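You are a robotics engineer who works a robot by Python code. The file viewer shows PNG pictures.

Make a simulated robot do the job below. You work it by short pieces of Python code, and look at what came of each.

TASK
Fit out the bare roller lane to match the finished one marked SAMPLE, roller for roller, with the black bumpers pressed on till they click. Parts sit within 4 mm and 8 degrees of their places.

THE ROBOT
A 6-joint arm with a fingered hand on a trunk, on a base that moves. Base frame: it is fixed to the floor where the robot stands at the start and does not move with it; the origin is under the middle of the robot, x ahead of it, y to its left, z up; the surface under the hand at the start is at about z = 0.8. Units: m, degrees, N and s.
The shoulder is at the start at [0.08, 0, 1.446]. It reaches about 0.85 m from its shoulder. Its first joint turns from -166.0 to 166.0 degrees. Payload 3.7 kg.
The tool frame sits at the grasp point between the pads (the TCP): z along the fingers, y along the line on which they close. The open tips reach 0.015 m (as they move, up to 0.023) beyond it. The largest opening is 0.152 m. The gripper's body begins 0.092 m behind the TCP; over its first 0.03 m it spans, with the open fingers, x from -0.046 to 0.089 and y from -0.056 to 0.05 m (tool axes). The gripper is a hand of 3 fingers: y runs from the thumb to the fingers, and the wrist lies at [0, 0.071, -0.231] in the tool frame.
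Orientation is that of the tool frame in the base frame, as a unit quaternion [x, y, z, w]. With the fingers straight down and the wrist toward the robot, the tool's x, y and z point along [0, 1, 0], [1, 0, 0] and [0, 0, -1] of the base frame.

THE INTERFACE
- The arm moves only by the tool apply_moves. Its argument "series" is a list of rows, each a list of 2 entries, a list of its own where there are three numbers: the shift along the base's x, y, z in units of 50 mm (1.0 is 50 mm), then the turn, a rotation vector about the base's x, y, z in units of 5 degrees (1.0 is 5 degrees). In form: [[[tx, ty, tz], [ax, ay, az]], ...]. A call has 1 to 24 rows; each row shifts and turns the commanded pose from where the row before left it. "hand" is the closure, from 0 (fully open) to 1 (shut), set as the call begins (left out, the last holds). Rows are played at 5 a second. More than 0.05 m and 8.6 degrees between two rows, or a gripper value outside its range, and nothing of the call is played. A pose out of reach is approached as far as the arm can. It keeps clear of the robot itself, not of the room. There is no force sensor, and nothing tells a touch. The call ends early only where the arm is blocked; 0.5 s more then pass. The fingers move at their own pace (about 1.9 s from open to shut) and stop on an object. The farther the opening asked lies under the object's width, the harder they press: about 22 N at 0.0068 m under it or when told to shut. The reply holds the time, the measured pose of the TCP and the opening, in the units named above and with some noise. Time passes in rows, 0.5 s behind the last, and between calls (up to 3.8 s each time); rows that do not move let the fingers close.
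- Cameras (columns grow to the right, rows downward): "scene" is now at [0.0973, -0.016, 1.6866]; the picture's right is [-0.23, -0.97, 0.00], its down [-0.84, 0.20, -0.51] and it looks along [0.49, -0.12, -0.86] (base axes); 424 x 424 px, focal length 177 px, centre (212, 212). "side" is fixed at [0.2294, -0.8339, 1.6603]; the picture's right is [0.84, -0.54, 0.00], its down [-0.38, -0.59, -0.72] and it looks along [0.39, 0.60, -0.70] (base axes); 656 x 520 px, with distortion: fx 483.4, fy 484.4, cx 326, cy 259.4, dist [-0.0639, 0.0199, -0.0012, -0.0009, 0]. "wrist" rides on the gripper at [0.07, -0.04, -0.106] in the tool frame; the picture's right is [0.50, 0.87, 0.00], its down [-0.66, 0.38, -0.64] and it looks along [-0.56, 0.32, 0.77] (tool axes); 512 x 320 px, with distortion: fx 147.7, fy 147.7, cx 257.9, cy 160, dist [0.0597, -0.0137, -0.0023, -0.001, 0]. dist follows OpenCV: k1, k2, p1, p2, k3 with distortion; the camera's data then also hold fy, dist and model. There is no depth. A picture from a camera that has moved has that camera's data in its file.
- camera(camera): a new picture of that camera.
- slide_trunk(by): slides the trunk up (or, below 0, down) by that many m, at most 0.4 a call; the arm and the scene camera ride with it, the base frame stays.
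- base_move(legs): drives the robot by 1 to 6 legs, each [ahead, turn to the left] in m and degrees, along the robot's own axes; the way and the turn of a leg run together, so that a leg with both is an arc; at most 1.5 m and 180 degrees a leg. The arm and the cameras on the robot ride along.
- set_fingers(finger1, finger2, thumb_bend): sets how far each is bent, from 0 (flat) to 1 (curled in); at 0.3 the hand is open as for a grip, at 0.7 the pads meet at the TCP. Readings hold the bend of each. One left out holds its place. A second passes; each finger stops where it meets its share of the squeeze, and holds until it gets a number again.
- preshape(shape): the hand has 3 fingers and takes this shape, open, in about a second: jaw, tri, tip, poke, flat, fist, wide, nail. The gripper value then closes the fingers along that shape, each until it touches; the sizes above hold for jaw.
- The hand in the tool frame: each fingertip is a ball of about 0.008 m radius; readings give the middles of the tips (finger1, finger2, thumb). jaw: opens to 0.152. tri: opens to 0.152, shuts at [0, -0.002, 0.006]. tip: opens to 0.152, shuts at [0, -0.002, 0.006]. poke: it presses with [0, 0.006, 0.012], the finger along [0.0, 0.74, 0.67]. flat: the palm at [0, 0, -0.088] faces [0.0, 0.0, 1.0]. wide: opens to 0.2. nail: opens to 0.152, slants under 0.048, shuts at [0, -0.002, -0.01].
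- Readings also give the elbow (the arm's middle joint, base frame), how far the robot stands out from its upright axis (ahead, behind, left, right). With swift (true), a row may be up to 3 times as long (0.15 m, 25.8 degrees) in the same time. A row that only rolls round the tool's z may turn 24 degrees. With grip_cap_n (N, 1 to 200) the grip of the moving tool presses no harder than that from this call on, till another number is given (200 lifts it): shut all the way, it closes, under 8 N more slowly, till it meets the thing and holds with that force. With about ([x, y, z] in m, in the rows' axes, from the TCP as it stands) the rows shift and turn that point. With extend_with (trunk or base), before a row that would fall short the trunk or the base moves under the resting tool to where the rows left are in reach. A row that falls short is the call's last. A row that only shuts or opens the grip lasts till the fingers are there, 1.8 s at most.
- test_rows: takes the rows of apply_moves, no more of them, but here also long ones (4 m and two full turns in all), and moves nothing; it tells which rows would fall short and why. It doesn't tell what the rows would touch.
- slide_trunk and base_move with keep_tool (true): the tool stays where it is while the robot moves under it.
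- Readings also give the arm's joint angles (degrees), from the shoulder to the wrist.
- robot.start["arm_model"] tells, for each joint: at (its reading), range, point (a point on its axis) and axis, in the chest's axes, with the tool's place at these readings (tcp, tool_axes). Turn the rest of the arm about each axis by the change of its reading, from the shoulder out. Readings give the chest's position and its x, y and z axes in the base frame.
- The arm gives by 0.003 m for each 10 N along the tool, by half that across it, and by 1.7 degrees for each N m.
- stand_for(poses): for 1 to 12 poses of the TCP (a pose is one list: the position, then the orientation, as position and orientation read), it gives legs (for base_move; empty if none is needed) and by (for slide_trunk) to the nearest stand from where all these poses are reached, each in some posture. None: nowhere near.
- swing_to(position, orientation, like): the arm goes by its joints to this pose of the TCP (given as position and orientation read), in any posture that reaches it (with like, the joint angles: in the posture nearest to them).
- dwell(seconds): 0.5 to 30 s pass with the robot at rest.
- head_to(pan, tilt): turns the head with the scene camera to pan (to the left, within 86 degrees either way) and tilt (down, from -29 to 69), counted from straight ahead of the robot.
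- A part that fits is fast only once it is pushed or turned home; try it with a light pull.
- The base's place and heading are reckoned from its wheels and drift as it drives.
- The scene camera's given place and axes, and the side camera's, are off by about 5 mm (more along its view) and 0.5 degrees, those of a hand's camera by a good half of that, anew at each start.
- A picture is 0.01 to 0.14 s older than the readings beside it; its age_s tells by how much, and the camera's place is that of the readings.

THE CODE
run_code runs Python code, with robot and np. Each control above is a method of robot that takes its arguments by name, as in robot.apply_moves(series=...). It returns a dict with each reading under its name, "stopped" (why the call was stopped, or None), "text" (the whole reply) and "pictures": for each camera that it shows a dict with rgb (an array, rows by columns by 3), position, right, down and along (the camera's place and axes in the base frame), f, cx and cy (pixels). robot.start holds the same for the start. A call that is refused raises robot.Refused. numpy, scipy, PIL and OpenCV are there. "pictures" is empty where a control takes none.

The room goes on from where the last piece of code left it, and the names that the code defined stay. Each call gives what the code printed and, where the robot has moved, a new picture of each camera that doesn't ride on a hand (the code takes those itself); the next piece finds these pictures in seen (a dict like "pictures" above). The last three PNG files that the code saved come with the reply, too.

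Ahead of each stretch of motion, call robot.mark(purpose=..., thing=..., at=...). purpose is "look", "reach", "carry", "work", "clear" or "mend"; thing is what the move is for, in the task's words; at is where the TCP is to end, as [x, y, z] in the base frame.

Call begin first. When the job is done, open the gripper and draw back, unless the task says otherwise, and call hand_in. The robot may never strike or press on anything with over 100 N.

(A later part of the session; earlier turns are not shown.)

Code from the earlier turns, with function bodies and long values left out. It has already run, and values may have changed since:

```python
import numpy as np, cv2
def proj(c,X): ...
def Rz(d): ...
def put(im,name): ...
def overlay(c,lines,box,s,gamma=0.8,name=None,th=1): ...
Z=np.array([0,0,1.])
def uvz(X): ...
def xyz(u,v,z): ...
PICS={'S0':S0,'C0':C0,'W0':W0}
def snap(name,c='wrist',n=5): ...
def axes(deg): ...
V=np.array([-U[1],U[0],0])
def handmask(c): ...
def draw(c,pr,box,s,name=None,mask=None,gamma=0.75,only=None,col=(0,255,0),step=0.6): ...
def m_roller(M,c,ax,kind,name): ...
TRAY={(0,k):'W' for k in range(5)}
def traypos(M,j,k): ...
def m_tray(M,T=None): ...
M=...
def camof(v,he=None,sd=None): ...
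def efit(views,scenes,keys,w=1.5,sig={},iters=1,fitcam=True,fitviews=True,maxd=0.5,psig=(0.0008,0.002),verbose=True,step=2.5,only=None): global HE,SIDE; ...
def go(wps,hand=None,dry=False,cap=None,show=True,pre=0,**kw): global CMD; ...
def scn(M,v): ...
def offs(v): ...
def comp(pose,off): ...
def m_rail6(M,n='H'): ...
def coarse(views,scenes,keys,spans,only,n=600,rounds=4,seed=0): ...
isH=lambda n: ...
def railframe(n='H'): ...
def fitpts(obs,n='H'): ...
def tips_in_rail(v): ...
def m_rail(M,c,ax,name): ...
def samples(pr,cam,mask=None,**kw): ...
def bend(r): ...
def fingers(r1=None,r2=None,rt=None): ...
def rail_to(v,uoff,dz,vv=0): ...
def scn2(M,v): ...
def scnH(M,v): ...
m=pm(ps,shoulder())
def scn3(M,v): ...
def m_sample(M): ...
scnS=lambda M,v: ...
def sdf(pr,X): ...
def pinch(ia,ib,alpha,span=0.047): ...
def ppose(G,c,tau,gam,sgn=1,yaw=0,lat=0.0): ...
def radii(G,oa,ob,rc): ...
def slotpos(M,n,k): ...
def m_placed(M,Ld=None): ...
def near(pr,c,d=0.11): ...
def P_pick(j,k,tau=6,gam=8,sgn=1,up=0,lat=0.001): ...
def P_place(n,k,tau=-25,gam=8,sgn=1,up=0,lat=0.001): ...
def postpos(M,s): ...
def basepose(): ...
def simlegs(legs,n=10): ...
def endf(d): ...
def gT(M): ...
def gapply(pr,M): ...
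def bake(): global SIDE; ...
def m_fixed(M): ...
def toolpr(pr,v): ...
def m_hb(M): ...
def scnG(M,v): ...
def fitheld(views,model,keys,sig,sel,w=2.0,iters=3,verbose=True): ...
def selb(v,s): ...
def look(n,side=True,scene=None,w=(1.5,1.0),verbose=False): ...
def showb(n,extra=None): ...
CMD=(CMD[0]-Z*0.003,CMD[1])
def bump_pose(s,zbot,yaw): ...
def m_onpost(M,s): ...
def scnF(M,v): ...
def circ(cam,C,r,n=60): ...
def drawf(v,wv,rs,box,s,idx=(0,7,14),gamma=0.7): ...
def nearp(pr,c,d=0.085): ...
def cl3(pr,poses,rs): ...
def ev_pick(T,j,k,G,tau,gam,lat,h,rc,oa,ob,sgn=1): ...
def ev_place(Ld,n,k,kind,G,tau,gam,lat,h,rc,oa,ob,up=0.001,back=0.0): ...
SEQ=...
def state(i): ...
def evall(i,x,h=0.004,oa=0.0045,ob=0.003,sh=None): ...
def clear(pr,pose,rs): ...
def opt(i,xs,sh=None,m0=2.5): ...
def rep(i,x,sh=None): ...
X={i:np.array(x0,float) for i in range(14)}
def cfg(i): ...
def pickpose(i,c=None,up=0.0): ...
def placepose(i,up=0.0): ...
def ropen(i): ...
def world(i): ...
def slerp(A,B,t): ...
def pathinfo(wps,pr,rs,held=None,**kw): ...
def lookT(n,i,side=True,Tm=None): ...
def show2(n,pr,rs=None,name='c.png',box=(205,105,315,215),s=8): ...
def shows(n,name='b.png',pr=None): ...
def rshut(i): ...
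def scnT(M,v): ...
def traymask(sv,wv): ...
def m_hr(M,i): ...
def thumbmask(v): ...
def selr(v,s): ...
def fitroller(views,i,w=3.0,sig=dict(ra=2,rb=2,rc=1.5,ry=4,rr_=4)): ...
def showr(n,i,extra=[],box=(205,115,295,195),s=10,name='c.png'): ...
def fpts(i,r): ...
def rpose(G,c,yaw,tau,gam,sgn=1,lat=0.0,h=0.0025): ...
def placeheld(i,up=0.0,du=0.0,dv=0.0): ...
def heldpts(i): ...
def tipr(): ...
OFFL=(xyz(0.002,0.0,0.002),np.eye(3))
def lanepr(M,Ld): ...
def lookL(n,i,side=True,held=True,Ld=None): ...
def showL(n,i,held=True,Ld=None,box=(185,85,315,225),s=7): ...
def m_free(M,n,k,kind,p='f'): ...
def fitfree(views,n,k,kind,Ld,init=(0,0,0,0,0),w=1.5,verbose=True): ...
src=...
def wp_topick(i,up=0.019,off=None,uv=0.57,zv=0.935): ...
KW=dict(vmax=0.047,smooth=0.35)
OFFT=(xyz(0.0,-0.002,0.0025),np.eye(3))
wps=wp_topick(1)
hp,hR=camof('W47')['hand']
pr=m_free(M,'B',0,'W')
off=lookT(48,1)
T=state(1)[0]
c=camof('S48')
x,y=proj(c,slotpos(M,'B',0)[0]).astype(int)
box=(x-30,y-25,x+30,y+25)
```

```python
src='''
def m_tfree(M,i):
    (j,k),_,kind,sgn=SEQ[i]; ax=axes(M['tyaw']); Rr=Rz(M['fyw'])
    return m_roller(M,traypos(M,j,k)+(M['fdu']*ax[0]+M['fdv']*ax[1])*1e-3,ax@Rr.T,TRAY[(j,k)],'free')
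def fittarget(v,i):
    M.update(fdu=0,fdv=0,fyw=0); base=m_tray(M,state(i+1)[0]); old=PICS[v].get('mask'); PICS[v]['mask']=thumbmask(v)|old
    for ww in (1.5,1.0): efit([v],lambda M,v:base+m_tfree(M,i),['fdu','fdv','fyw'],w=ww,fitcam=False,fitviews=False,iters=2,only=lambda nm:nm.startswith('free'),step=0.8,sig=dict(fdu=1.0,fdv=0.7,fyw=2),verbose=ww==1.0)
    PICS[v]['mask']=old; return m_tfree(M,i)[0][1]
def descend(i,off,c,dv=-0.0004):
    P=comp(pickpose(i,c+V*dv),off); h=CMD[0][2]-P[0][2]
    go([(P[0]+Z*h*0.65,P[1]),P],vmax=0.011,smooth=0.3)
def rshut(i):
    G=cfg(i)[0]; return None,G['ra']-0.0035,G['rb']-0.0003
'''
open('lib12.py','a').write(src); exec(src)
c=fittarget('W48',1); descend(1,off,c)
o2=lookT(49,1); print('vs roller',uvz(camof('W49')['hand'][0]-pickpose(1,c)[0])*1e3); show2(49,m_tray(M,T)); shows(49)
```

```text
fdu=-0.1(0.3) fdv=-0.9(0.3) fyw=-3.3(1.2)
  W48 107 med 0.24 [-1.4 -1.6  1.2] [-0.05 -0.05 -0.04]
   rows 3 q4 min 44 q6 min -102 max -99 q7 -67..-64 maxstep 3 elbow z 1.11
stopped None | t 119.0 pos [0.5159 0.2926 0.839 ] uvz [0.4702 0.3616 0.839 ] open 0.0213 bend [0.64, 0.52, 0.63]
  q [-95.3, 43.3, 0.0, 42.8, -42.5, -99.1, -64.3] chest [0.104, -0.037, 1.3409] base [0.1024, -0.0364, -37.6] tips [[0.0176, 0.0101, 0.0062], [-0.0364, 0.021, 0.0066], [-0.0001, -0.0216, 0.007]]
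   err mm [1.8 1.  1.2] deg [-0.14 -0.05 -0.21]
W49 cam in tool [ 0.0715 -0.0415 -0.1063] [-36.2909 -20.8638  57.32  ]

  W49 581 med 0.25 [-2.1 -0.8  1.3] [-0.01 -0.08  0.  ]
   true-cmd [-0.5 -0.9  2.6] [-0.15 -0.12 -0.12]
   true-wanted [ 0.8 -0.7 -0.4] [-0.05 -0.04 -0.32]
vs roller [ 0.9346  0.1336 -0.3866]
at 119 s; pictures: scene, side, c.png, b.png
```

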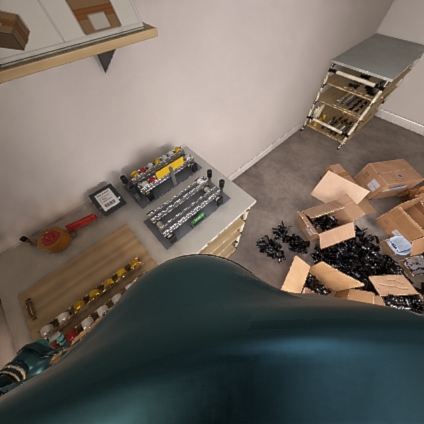

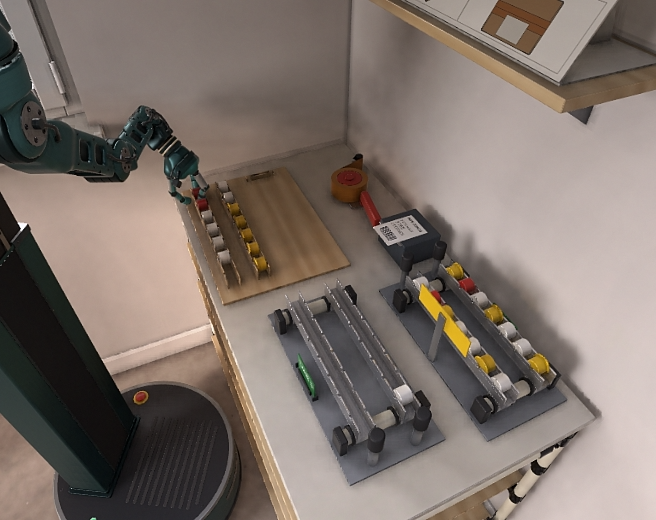

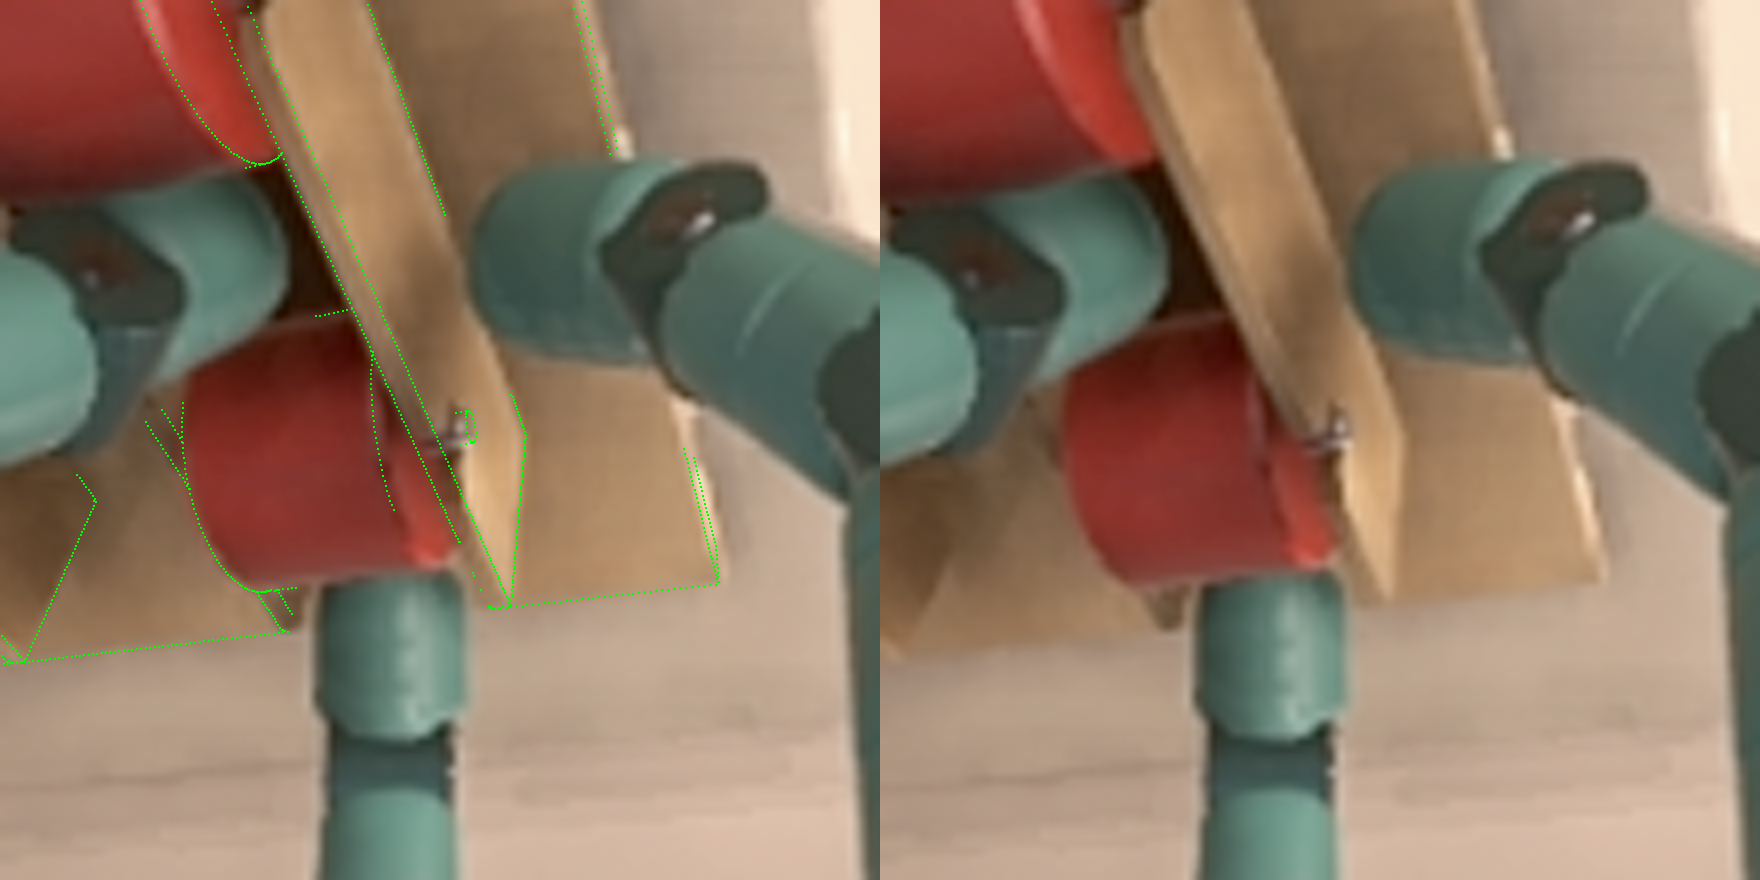

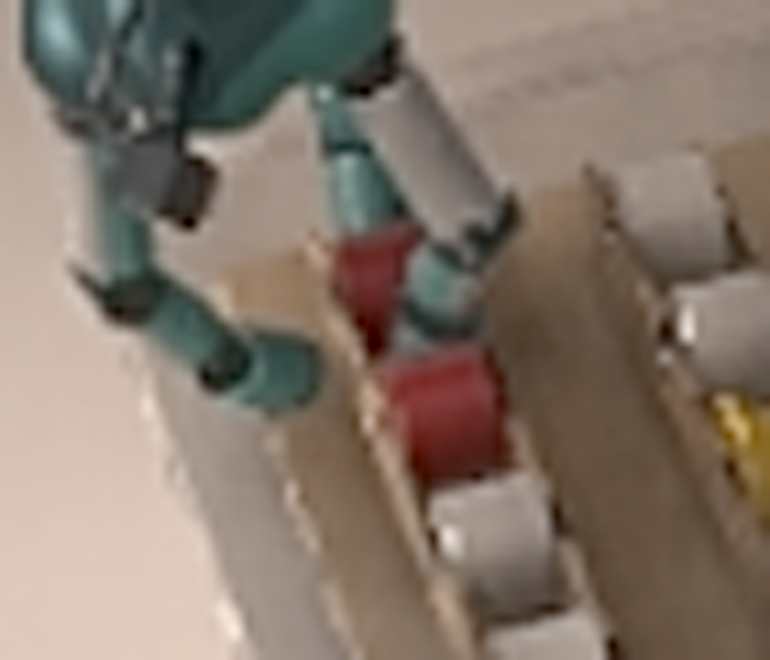

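```python
fingers(*rshut(1))
o2=lookT(50,1); M.update(ra=-1,rb=0,rc=0,ry=0,rr_=0); fitroller(['W50'],1,w=2)
put(np.hstack([overlay(PICS[v],[],(195,112,295,215),8,0.75) for v in ('W49','W50')]),'c.png')
d=(S50['rgb'].astype(float)-S49['rgb'].astype(float)); put(cv2.resize(np.clip(128+3*d,0,255).astype(np.uint8)[150:320,160:370],None,fx=4,fy=4,interpolation=cv2.INTER_CUBIC),'a.png')
```

```text
stopped None | t 120.2 pos [0.5162 0.2928 0.8398] uvz [0.4704 0.3618 0.8398] open 0.0174 bend [0.64, 0.56, 0.65]
  q [-95.4, 43.3, 0.0, 42.9, -42.6, -99.0, -64.3] chest [0.1036, -0.0362, 1.3422] base [0.1024, -0.0364, -37.6] tips [[0.0176, 0.0101, 0.0062], [-0.031, 0.0182, 0.0073], [-0.0005, -0.0182, 0.0057]]
W50 cam in tool [ 0.0712 -0.0398 -0.1073] [-36.2288 -21.0476  57.4599]

  W50 569 med 0.23 [-1.9 -0.8  0.5] [-0.02 -0.08 -0.06]
   true-cmd [-0.3  0.1  3.1] [-0.06 -0.15 -0.04]
   true-wanted [1.  0.3 0.1] [ 0.04 -0.07 -0.24]
ra=-0.8(0.3) rb=-0.2(0.5) rc=-1.0(0.5) ry=-2.2(0.4) rr_=-1.0(0.4) n [209] med 0.39
at 120 s; pictures: scene, side, c.png, a.png
```

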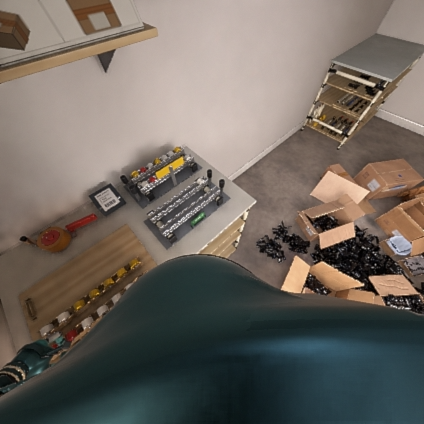

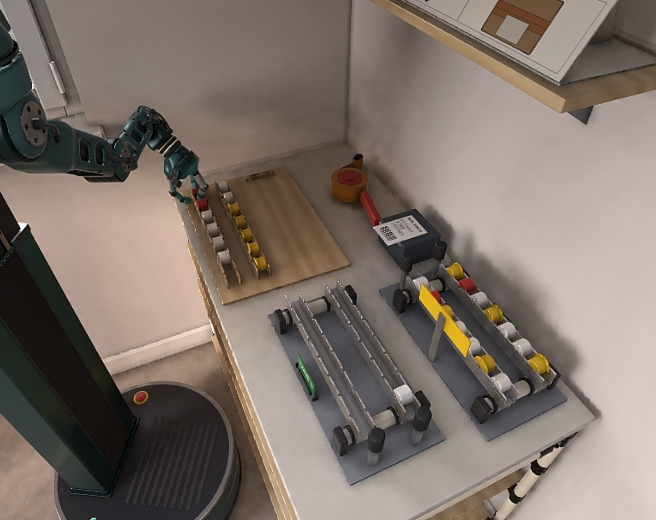

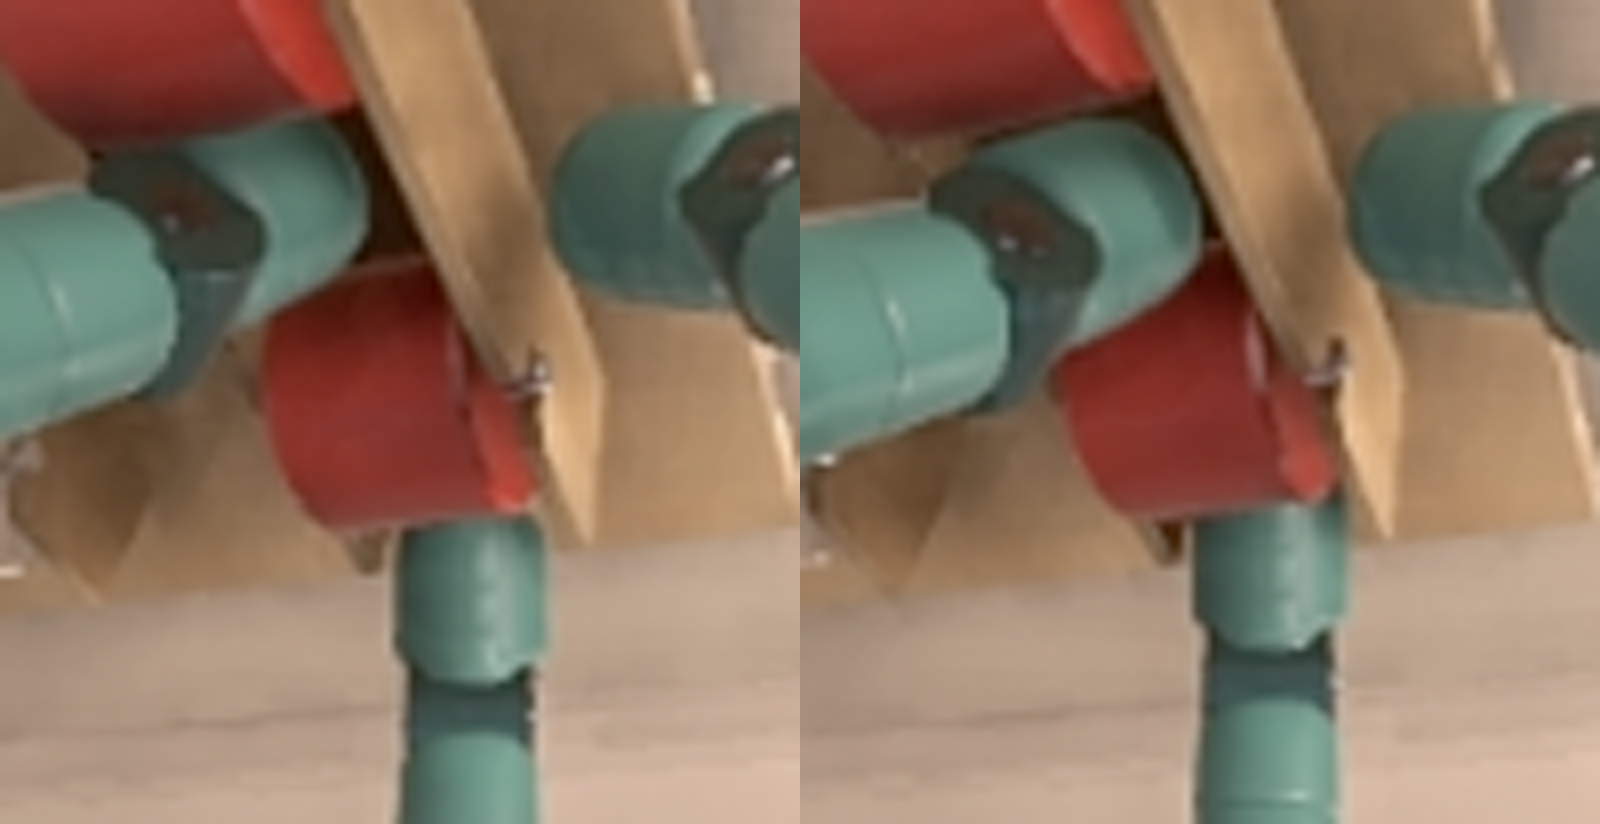

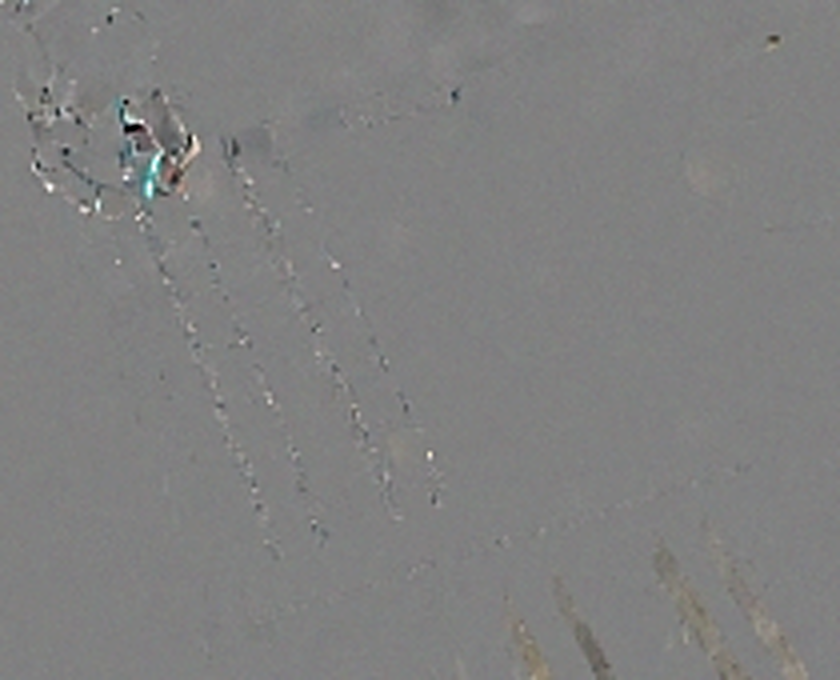

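```python
src='''
def wp_toplace(i,up=None,lift=True,off=None,uv=0.57):
    up=(0.0315 if SEQ[i][2][0]=='Y' else 0.0275) if up is None else up
    Hv=comp(placeheld(i,up),OFFL if off is None else off); a=uvz(CMD[0]); b=uvz(Hv[0]); w=[]
    z0=pickpose(i)[0][2]
    if lift: w+=[(CMD[0]+Z*0.012,CMD[1],0.25),(CMD[0]+Z*0.044,CMD[1],0.8)]
    v1=a[1]-0.06; v2=min(b[1]+0.06,v1-0.06)
    w+=[(xyz(a[0]*0.6+0.4*max(uv,a[0]),v1,0.905 if v1>0.06 else 0.93),slerp(CMD[1],Hv[1],0.1))]
    if v1>0.06: w+=[(xyz(max(uv,(a[0]+b[0])/2),-0.06,0.938),slerp(CMD[1],Hv[1],0.1+0.8*(v1+0.06)/(v1-v2)))]
    return w+[(xyz(b[0]-0.008,v2,b[2]+0.028),slerp(CMD[1],Hv[1],0.92)),(Hv[0]+Z*0.016,Hv[1],0.7),Hv+(0.3,)]
def worldh(i): return m_tray(M,state(i+1)[0])+lanepr(M,state(i)[1])
'''
open('lib12.py','a').write(src); exec(src)
OFFL=(xyz(0.0019,0.0011,0.0028),Rz(0.35))
robot.mark(purpose='carry',thing='red roller',at=placepose(1)[0].tolist())
go([(CMD[0]+Z*0.012,CMD[1],0.3),(CMD[0]+Z*0.044,CMD[1])],vmax=0.035,smooth=0)
snap('W51'); fitroller(['W51'],1,w=2.5,sig=dict(ra=1.5,rb=1,rc=0.7,ry=4,rr_=4)); showr(51,1,name='a.png')
assert abs(M['ra'])<3.5 and abs(M['rb'])<3 and abs(M['ry'])<7 and abs(M['rr_'])<7
wps=wp_toplace(1,lift=False); ps,m,cc=pathinfo(wps,worldh(1),tipr(),heldpts(1),**KW)
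assert m.min()>0.5 and cc[:-2].min()>10
go(wps,**KW)
off,d=lookL(52,1); showL(52,1)
```

```text
rows 4 q4 min 45 q6 min -107 max -100 q7 -72..-65 maxstep 6 elbow z 1.11
stopped None | t 121.4 pos [0.5148 0.2919 0.8814] uvz [0.4692 0.3607 0.8814] open 0.0176 bend [0.64, 0.57, 0.64]
  q [-95.4, 41.8, 0.0, 55.0, -44.2, -106.9, -71.8] chest [0.1033, -0.0366, 1.3422] base [0.1024, -0.0364, -37.6] tips [[0.0176, 0.0101, 0.0062], [-0.0292, 0.0167, 0.0066], [-0.0005, -0.0182, 0.0057]]
   err mm [ 0.8  0.1 -0.4] deg [-0.14 -0.06 -0.07]
W51 cam in tool [ 0.0706 -0.0397 -0.1068] [-36.3425 -20.9359  57.4032]
ra=0.7(0.4) rb=4.6(0.7) rc=-0.4(0.7) ry=5.2(0.7) rr_=-5.8(0.9) n [75] med 0.27
Traceback (most recent call last):
  File "code119", line 18, in <module>
    assert abs(M['ra'])<3.5 and abs(M['rb'])<3 and abs(M['ry'])<7 and abs(M['rr_'])<7
           ^^^^^^^^^^^^^^^^^^^^^^^^^^^^^^^^^^^^^^^^^^^^^^^^^^^^^^^^^^^^^^^^^^^^^^^^^^
AssertionError
at 121 s; pictures: scene, side, a.png
```

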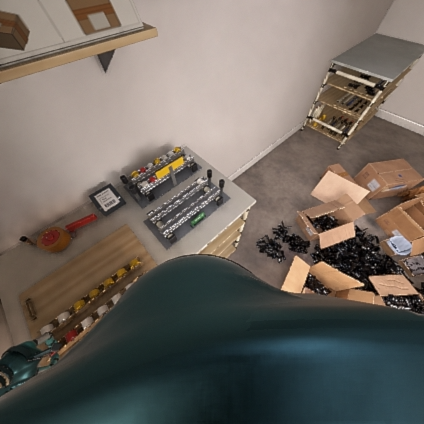

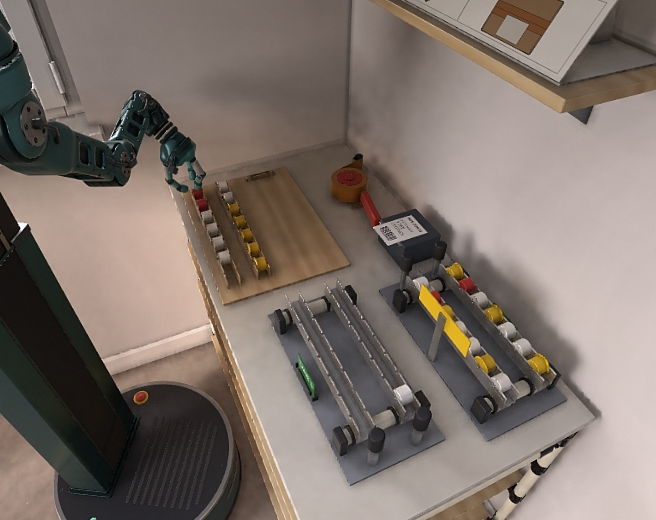

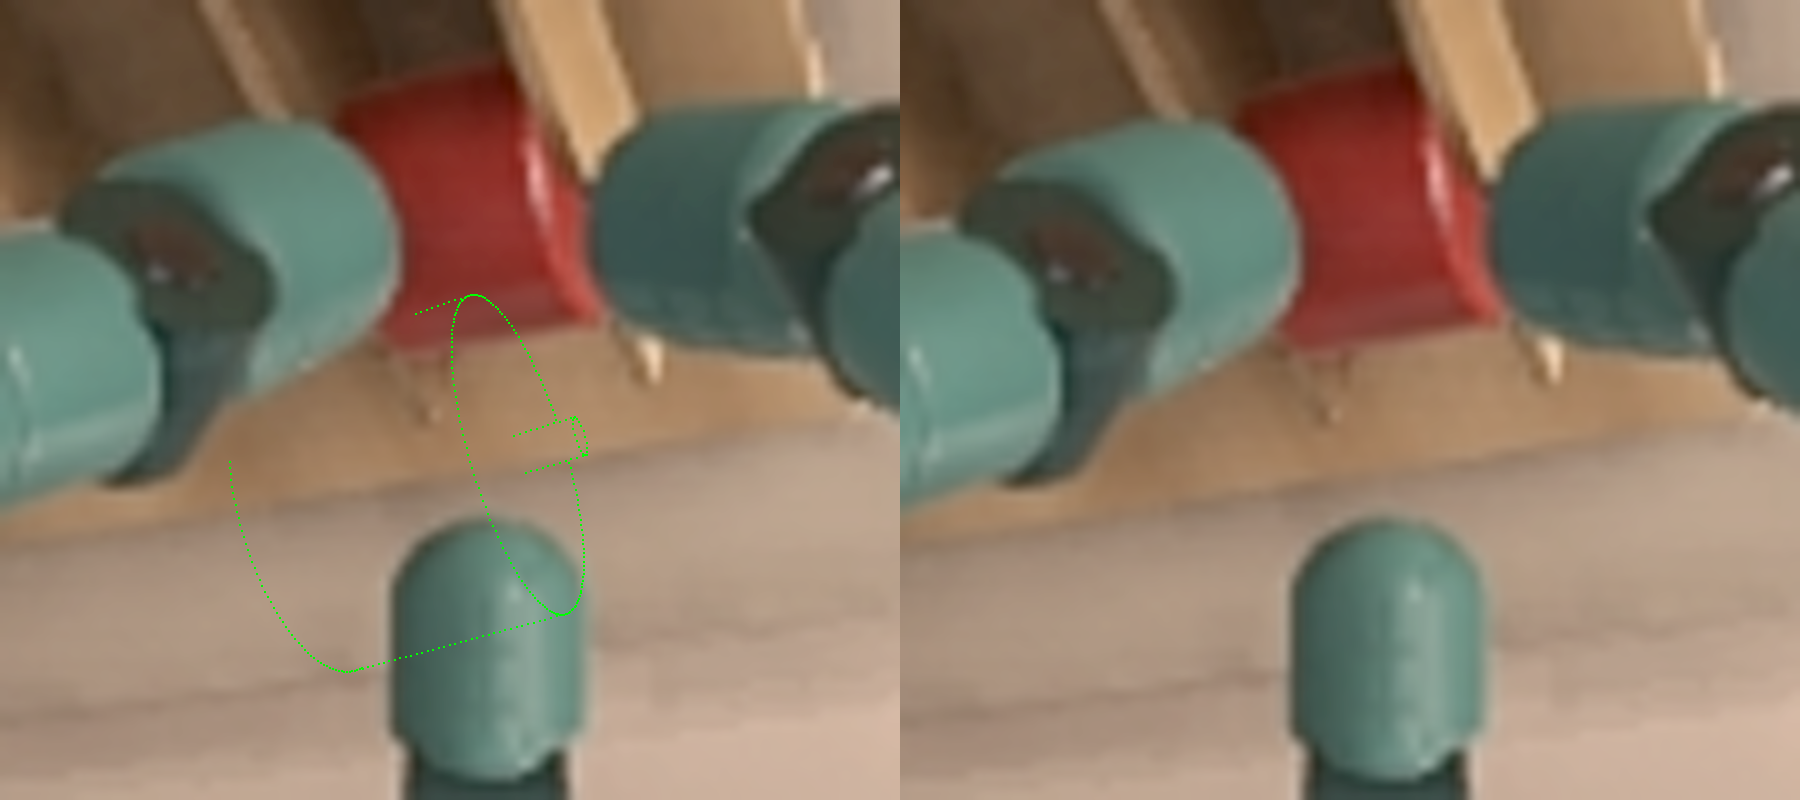

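```python
T=state(1)[0]
for ww in (2.0,1.0): efit(['W51'],lambda M,v:m_tray(M,T),[],w=ww,fitcam=False,iters=2,psig=(0.0015,0.003))
off=offs('W51'); c=fittarget('W51',1)
draw(camof('W51'),m_tray(M,state(2)[0])+m_tfree(M,1),(205,60,305,170),9,'c.png',handmask(W51));
```

```text
W51 577 med 0.26 [-1.1 -0.7  1. ] [ 0.   -0.1  -0.06]

  W51 540 med 0.24 [-1.2 -0.7  1.2] [ 0.   -0.06 -0.05]
   true-cmd [-0.8 -0.6  1.2] [-0.1  -0.12 -0.09]
fdu=-0.3(0.5) fdv=-1.4(0.4) fyw=-1.7(1.6)
  W51 62 med 0.27 [-1.2 -0.7  1.2] [ 0.   -0.06 -0.05]
at 121 s; pictures: c.png
```

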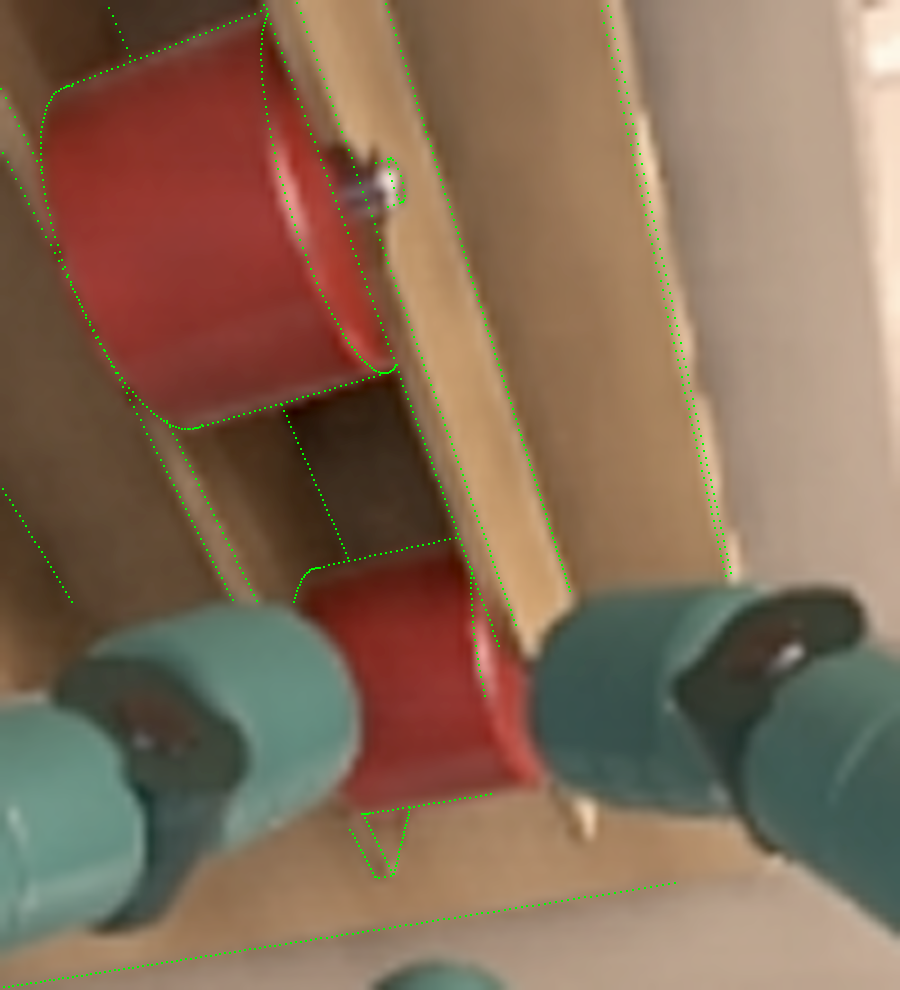

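```python
H_=0.003
def rshut(i):
    G=cfg(i)[0]; return None,G['ra']-0.006,G['rb']-0.003
def ropen(i): G,gam,tp,tq,lat,rc=cfg(i); return None,G['ra']+0.004,G['rb']+0.0037
P=(CMD[0]+xyz(-0.0008,-0.0001,-0.044-0.0007),CMD[1])
robot.mark(purpose='mend',thing='red roller',at=P[0].tolist())
fingers(*ropen(1))
go([(P[0]+Z*0.016,P[1],2.0),P],vmax=0.011,smooth=0.3)
o2=lookT(52,1); e=uvz(camof('W52')['hand'][0]-pickpose(1,c)[0])*1e3; print('vs roller',e)
assert np.abs(e).max()<1.6
fingers(*rshut(1))
o2=lookT(53,1); M.update(ra=-1,rb=0,rc=0,ry=0,rr_=0); fitroller(['W53'],1,w=2)
put(np.hstack([overlay(PICS[v],[],(195,112,295,215),8,0.75) for v in ('W52','W53')]),'c.png')
d=(S53['rgb'].astype(float)-S52['rgb'].astype(float)); put(cv2.resize(np.clip(128+3*d,0,255).astype(np.uint8)[150:320,160:370],None,fx=4,fy=4,interpolation=cv2.INTER_CUBIC),'a.png')
```

```text
stopped None | t 122.3 pos [0.5151 0.2919 0.8812] uvz [0.4695 0.3607 0.8812] open 0.0209 bend [0.64, 0.53, 0.62]
  q [-95.4, 41.8, 0.0, 54.8, -44.2, -106.8, -71.8] chest [0.1034, -0.0367, 1.3422] base [0.1024, -0.0364, -37.6] tips [[0.0176, 0.0101, 0.0062], [-0.0354, 0.0203, 0.0063], [0.0006, -0.0219, 0.0059]]
   rows 4 q4 min 43 q6 min -105 max -99 q7 -70..-64 maxstep 5 elbow z 1.11
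stopped None | t 123.5 pos [0.5148 0.2917 0.8376] uvz [0.4692 0.3605 0.8376] open 0.0209 bend [0.64, 0.53, 0.62]
  q [-95.4, 43.0, 0.0, 43.0, -42.5, -99.1, -64.2] chest [0.1035, -0.0367, 1.3422] base [0.1024, -0.0364, -37.6] tips [[0.0176, 0.0101, 0.0062], [-0.0354, 0.0203, 0.0063], [0.0006, -0.0219, 0.0059]]
   err mm [1.6 0.  0.5] deg [-0.05 -0.01  0.05]
W52 cam in tool [ 0.0718 -0.0405 -0.108 ] [-36.2377 -20.9519  57.4629]

  W52 568 med 0.25 [-1.2  0.   0.8] [-0.   -0.09 -0.14]
   true-cmd [-0.2 -0.7  2.3] [-0.05 -0.11 -0.1 ]
   true-wanted [ 0.3 -0.7 -0.4] [ 0.04 -0.03 -0.31]
vs roller [ 0.7042  0.6681 -0.3969]
stopped None | t 124.8 pos [0.5157 0.2918 0.8383] uvz [0.4701 0.3607 0.8383] open 0.0141 bend [0.64, 0.55, 0.68]
  q [-95.4, 43.0, 0.0, 43.2, -42.6, -99.1, -64.3] chest [0.1028, -0.0381, 1.339] base [0.1024, -0.0364, -37.6] tips [[0.0176, 0.0101, 0.0062], [-0.0326, 0.0179, 0.0062], [0.0005, -0.0141, 0.0063]]
W53 cam in tool [ 0.0725 -0.0408 -0.1078] [-36.329  -20.8736  57.4714]

  W53 563 med 0.25 [-1.5 -0.3  0.8] [ 0.02 -0.07 -0.13]
   true-cmd [ 0.1 -1.1  2.8] [-0.05 -0.18 -0.08]
   true-wanted [ 0.6 -1.1  0.1] [ 0.04 -0.11 -0.28]
ra=-1.1(0.3) rb=0.6(0.5) rc=-0.7(0.5) ry=-0.5(0.4) rr_=-0.7(0.5) n [204] med 0.5
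at 125 s; pictures: scene, side, c.png, a.png
```

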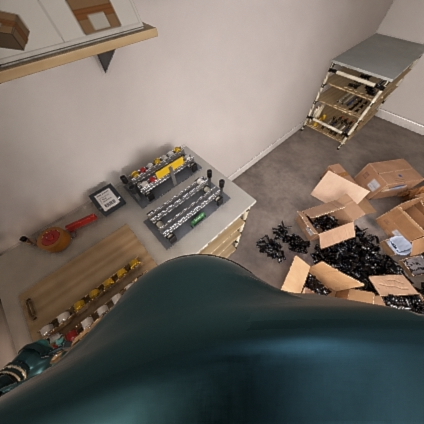

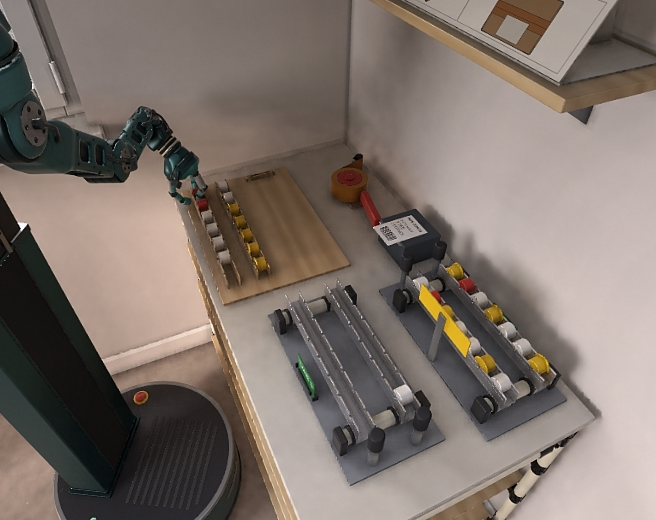

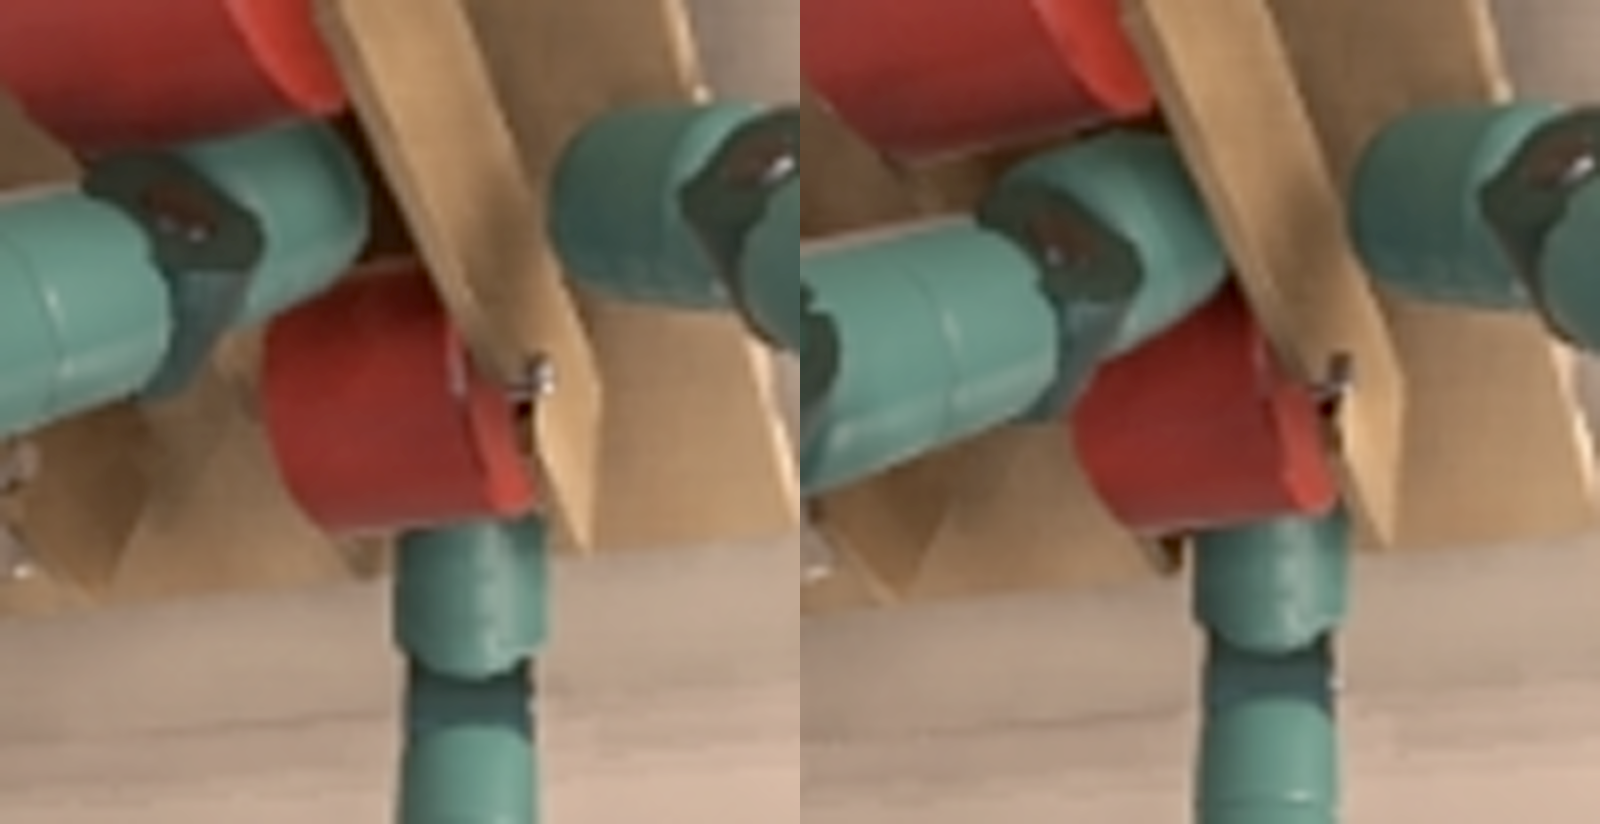

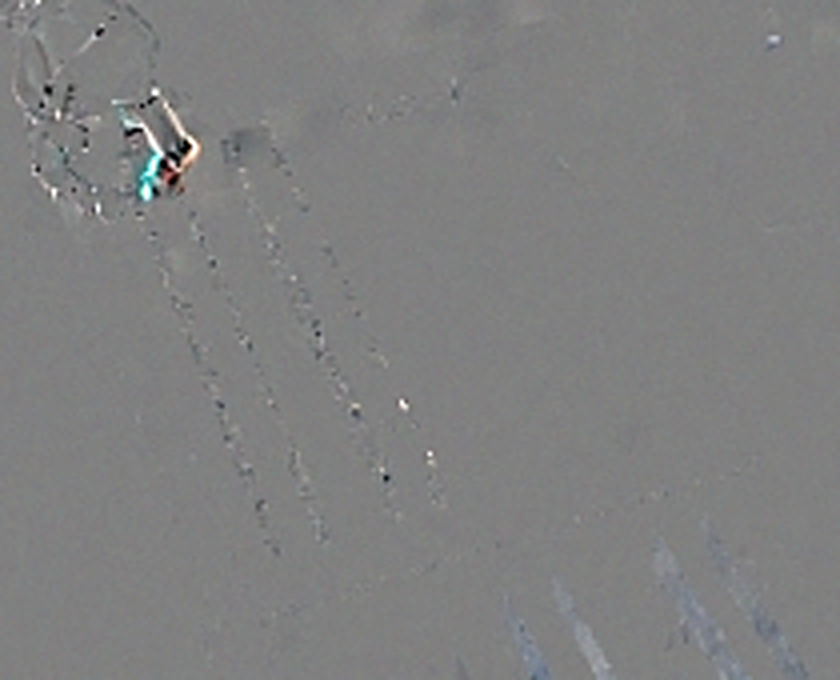

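```python
robot.mark(purpose='carry',thing='red roller',at=placepose(1)[0].tolist())
go([(CMD[0]+Z*0.012,CMD[1],0.3),(CMD[0]+Z*0.044,CMD[1])],vmax=0.035,smooth=0)
snap('W54'); D=fitroller(['W54'],1,w=2.5,sig=dict(ra=1.5,rb=1,rc=0.7,ry=4,rr_=4)); showr(54,1,name='a.png')
assert len(D['W54'][1]['I'])>150 and abs(M['ra'])<4 and abs(M['rb'])<3 and abs(M['ry'])<7 and abs(M['rr_'])<7
wps=wp_toplace(1,lift=False); ps,m,cc=pathinfo(wps,worldh(1),tipr(),heldpts(1),**KW)
assert m.min()>0.5 and cc[:-2].min()>10
go(wps,**KW)
off,d=lookL(55,1); showL(55,1)
```

```text
rows 4 q4 min 45 q6 min -107 max -100 q7 -72..-65 maxstep 6 elbow z 1.11
stopped None | t 126.0 pos [0.5149 0.2909 0.8809] uvz [0.4694 0.3597 0.8809] open 0.0141 bend [0.64, 0.55, 0.68]
  q [-95.4, 41.2, 0.0, 56.1, -44.3, -107.0, -72.2] chest [0.1029, -0.0378, 1.339] base [0.1024, -0.0364, -37.6] tips [[0.0176, 0.0101, 0.0062], [-0.0326, 0.0179, 0.0062], [0.0003, -0.0128, 0.0067]]
   err mm [ 1.8 -0.7 -0.2] deg [ 0.09 -0.07  0.17]
W54 cam in tool [ 0.0712 -0.0395 -0.1073] [-36.2377 -20.9127  57.5862]
ra=-2.5(0.2) rb=0.4(0.4) rc=-0.3(0.4) ry=-3.2(0.3) rr_=-0.6(0.3) n [236] med 0.41
   arm [6, 5, 4, 3, 4, 6, 8, 11, 15, 16, 16, 16, 17, 17, 13, 10, 8, 6, 6, 7]
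   clear [26, 31, 33, 40, 41, 42, 47, 54, 62, 78, 46, 29, 33, 30, 29, 31, 26, 19, 8, 2]
   rows 20 q4 min 61 q6 min -112 max -52 q7 -166..-77 maxstep 10 elbow z 1.01
stopped None | t 130.4 pos [ 0.5823 -0.5009  0.9133] uvz [ 0.6463 -0.415   0.9133] open 0.0135 bend [0.64, 0.55, 0.68]
  q [0.0, 28.5, 0.0, 79.3, -23.5, -52.0, -165.0] chest [0.1025, -0.038, 1.339] base [0.1024, -0.0364, -37.6] tips [[0.0176, 0.0101, 0.0062], [-0.0326, 0.0179, 0.0062], [0.0003, -0.0128, 0.0067]]
   err mm [1.  0.2 0.2] deg [0.17 0.07 0.08]
W55 cam in tool [ 0.0716 -0.0393 -0.1064] [-36.3245 -20.8993  57.4251]
ra=-2.0(0.2) rb=0.9(0.3) rc=-1.2(0.3) ry=-3.9(0.4) rr_=2.4(0.3) n [241] med 0.65

  W55 797 med 0.26 [ 0.3 -0.1  1.1] [-0.07 -0.1   0.11]
   true-cmd [ 0.4 -0.1  1.5] [0.14 0.   0.21]
   roller-seat [-1.1 -1.  25.2] yaw -2.0 roll 2.5
at 130 s; pictures: scene, side, a.png, c.png, b.png
```

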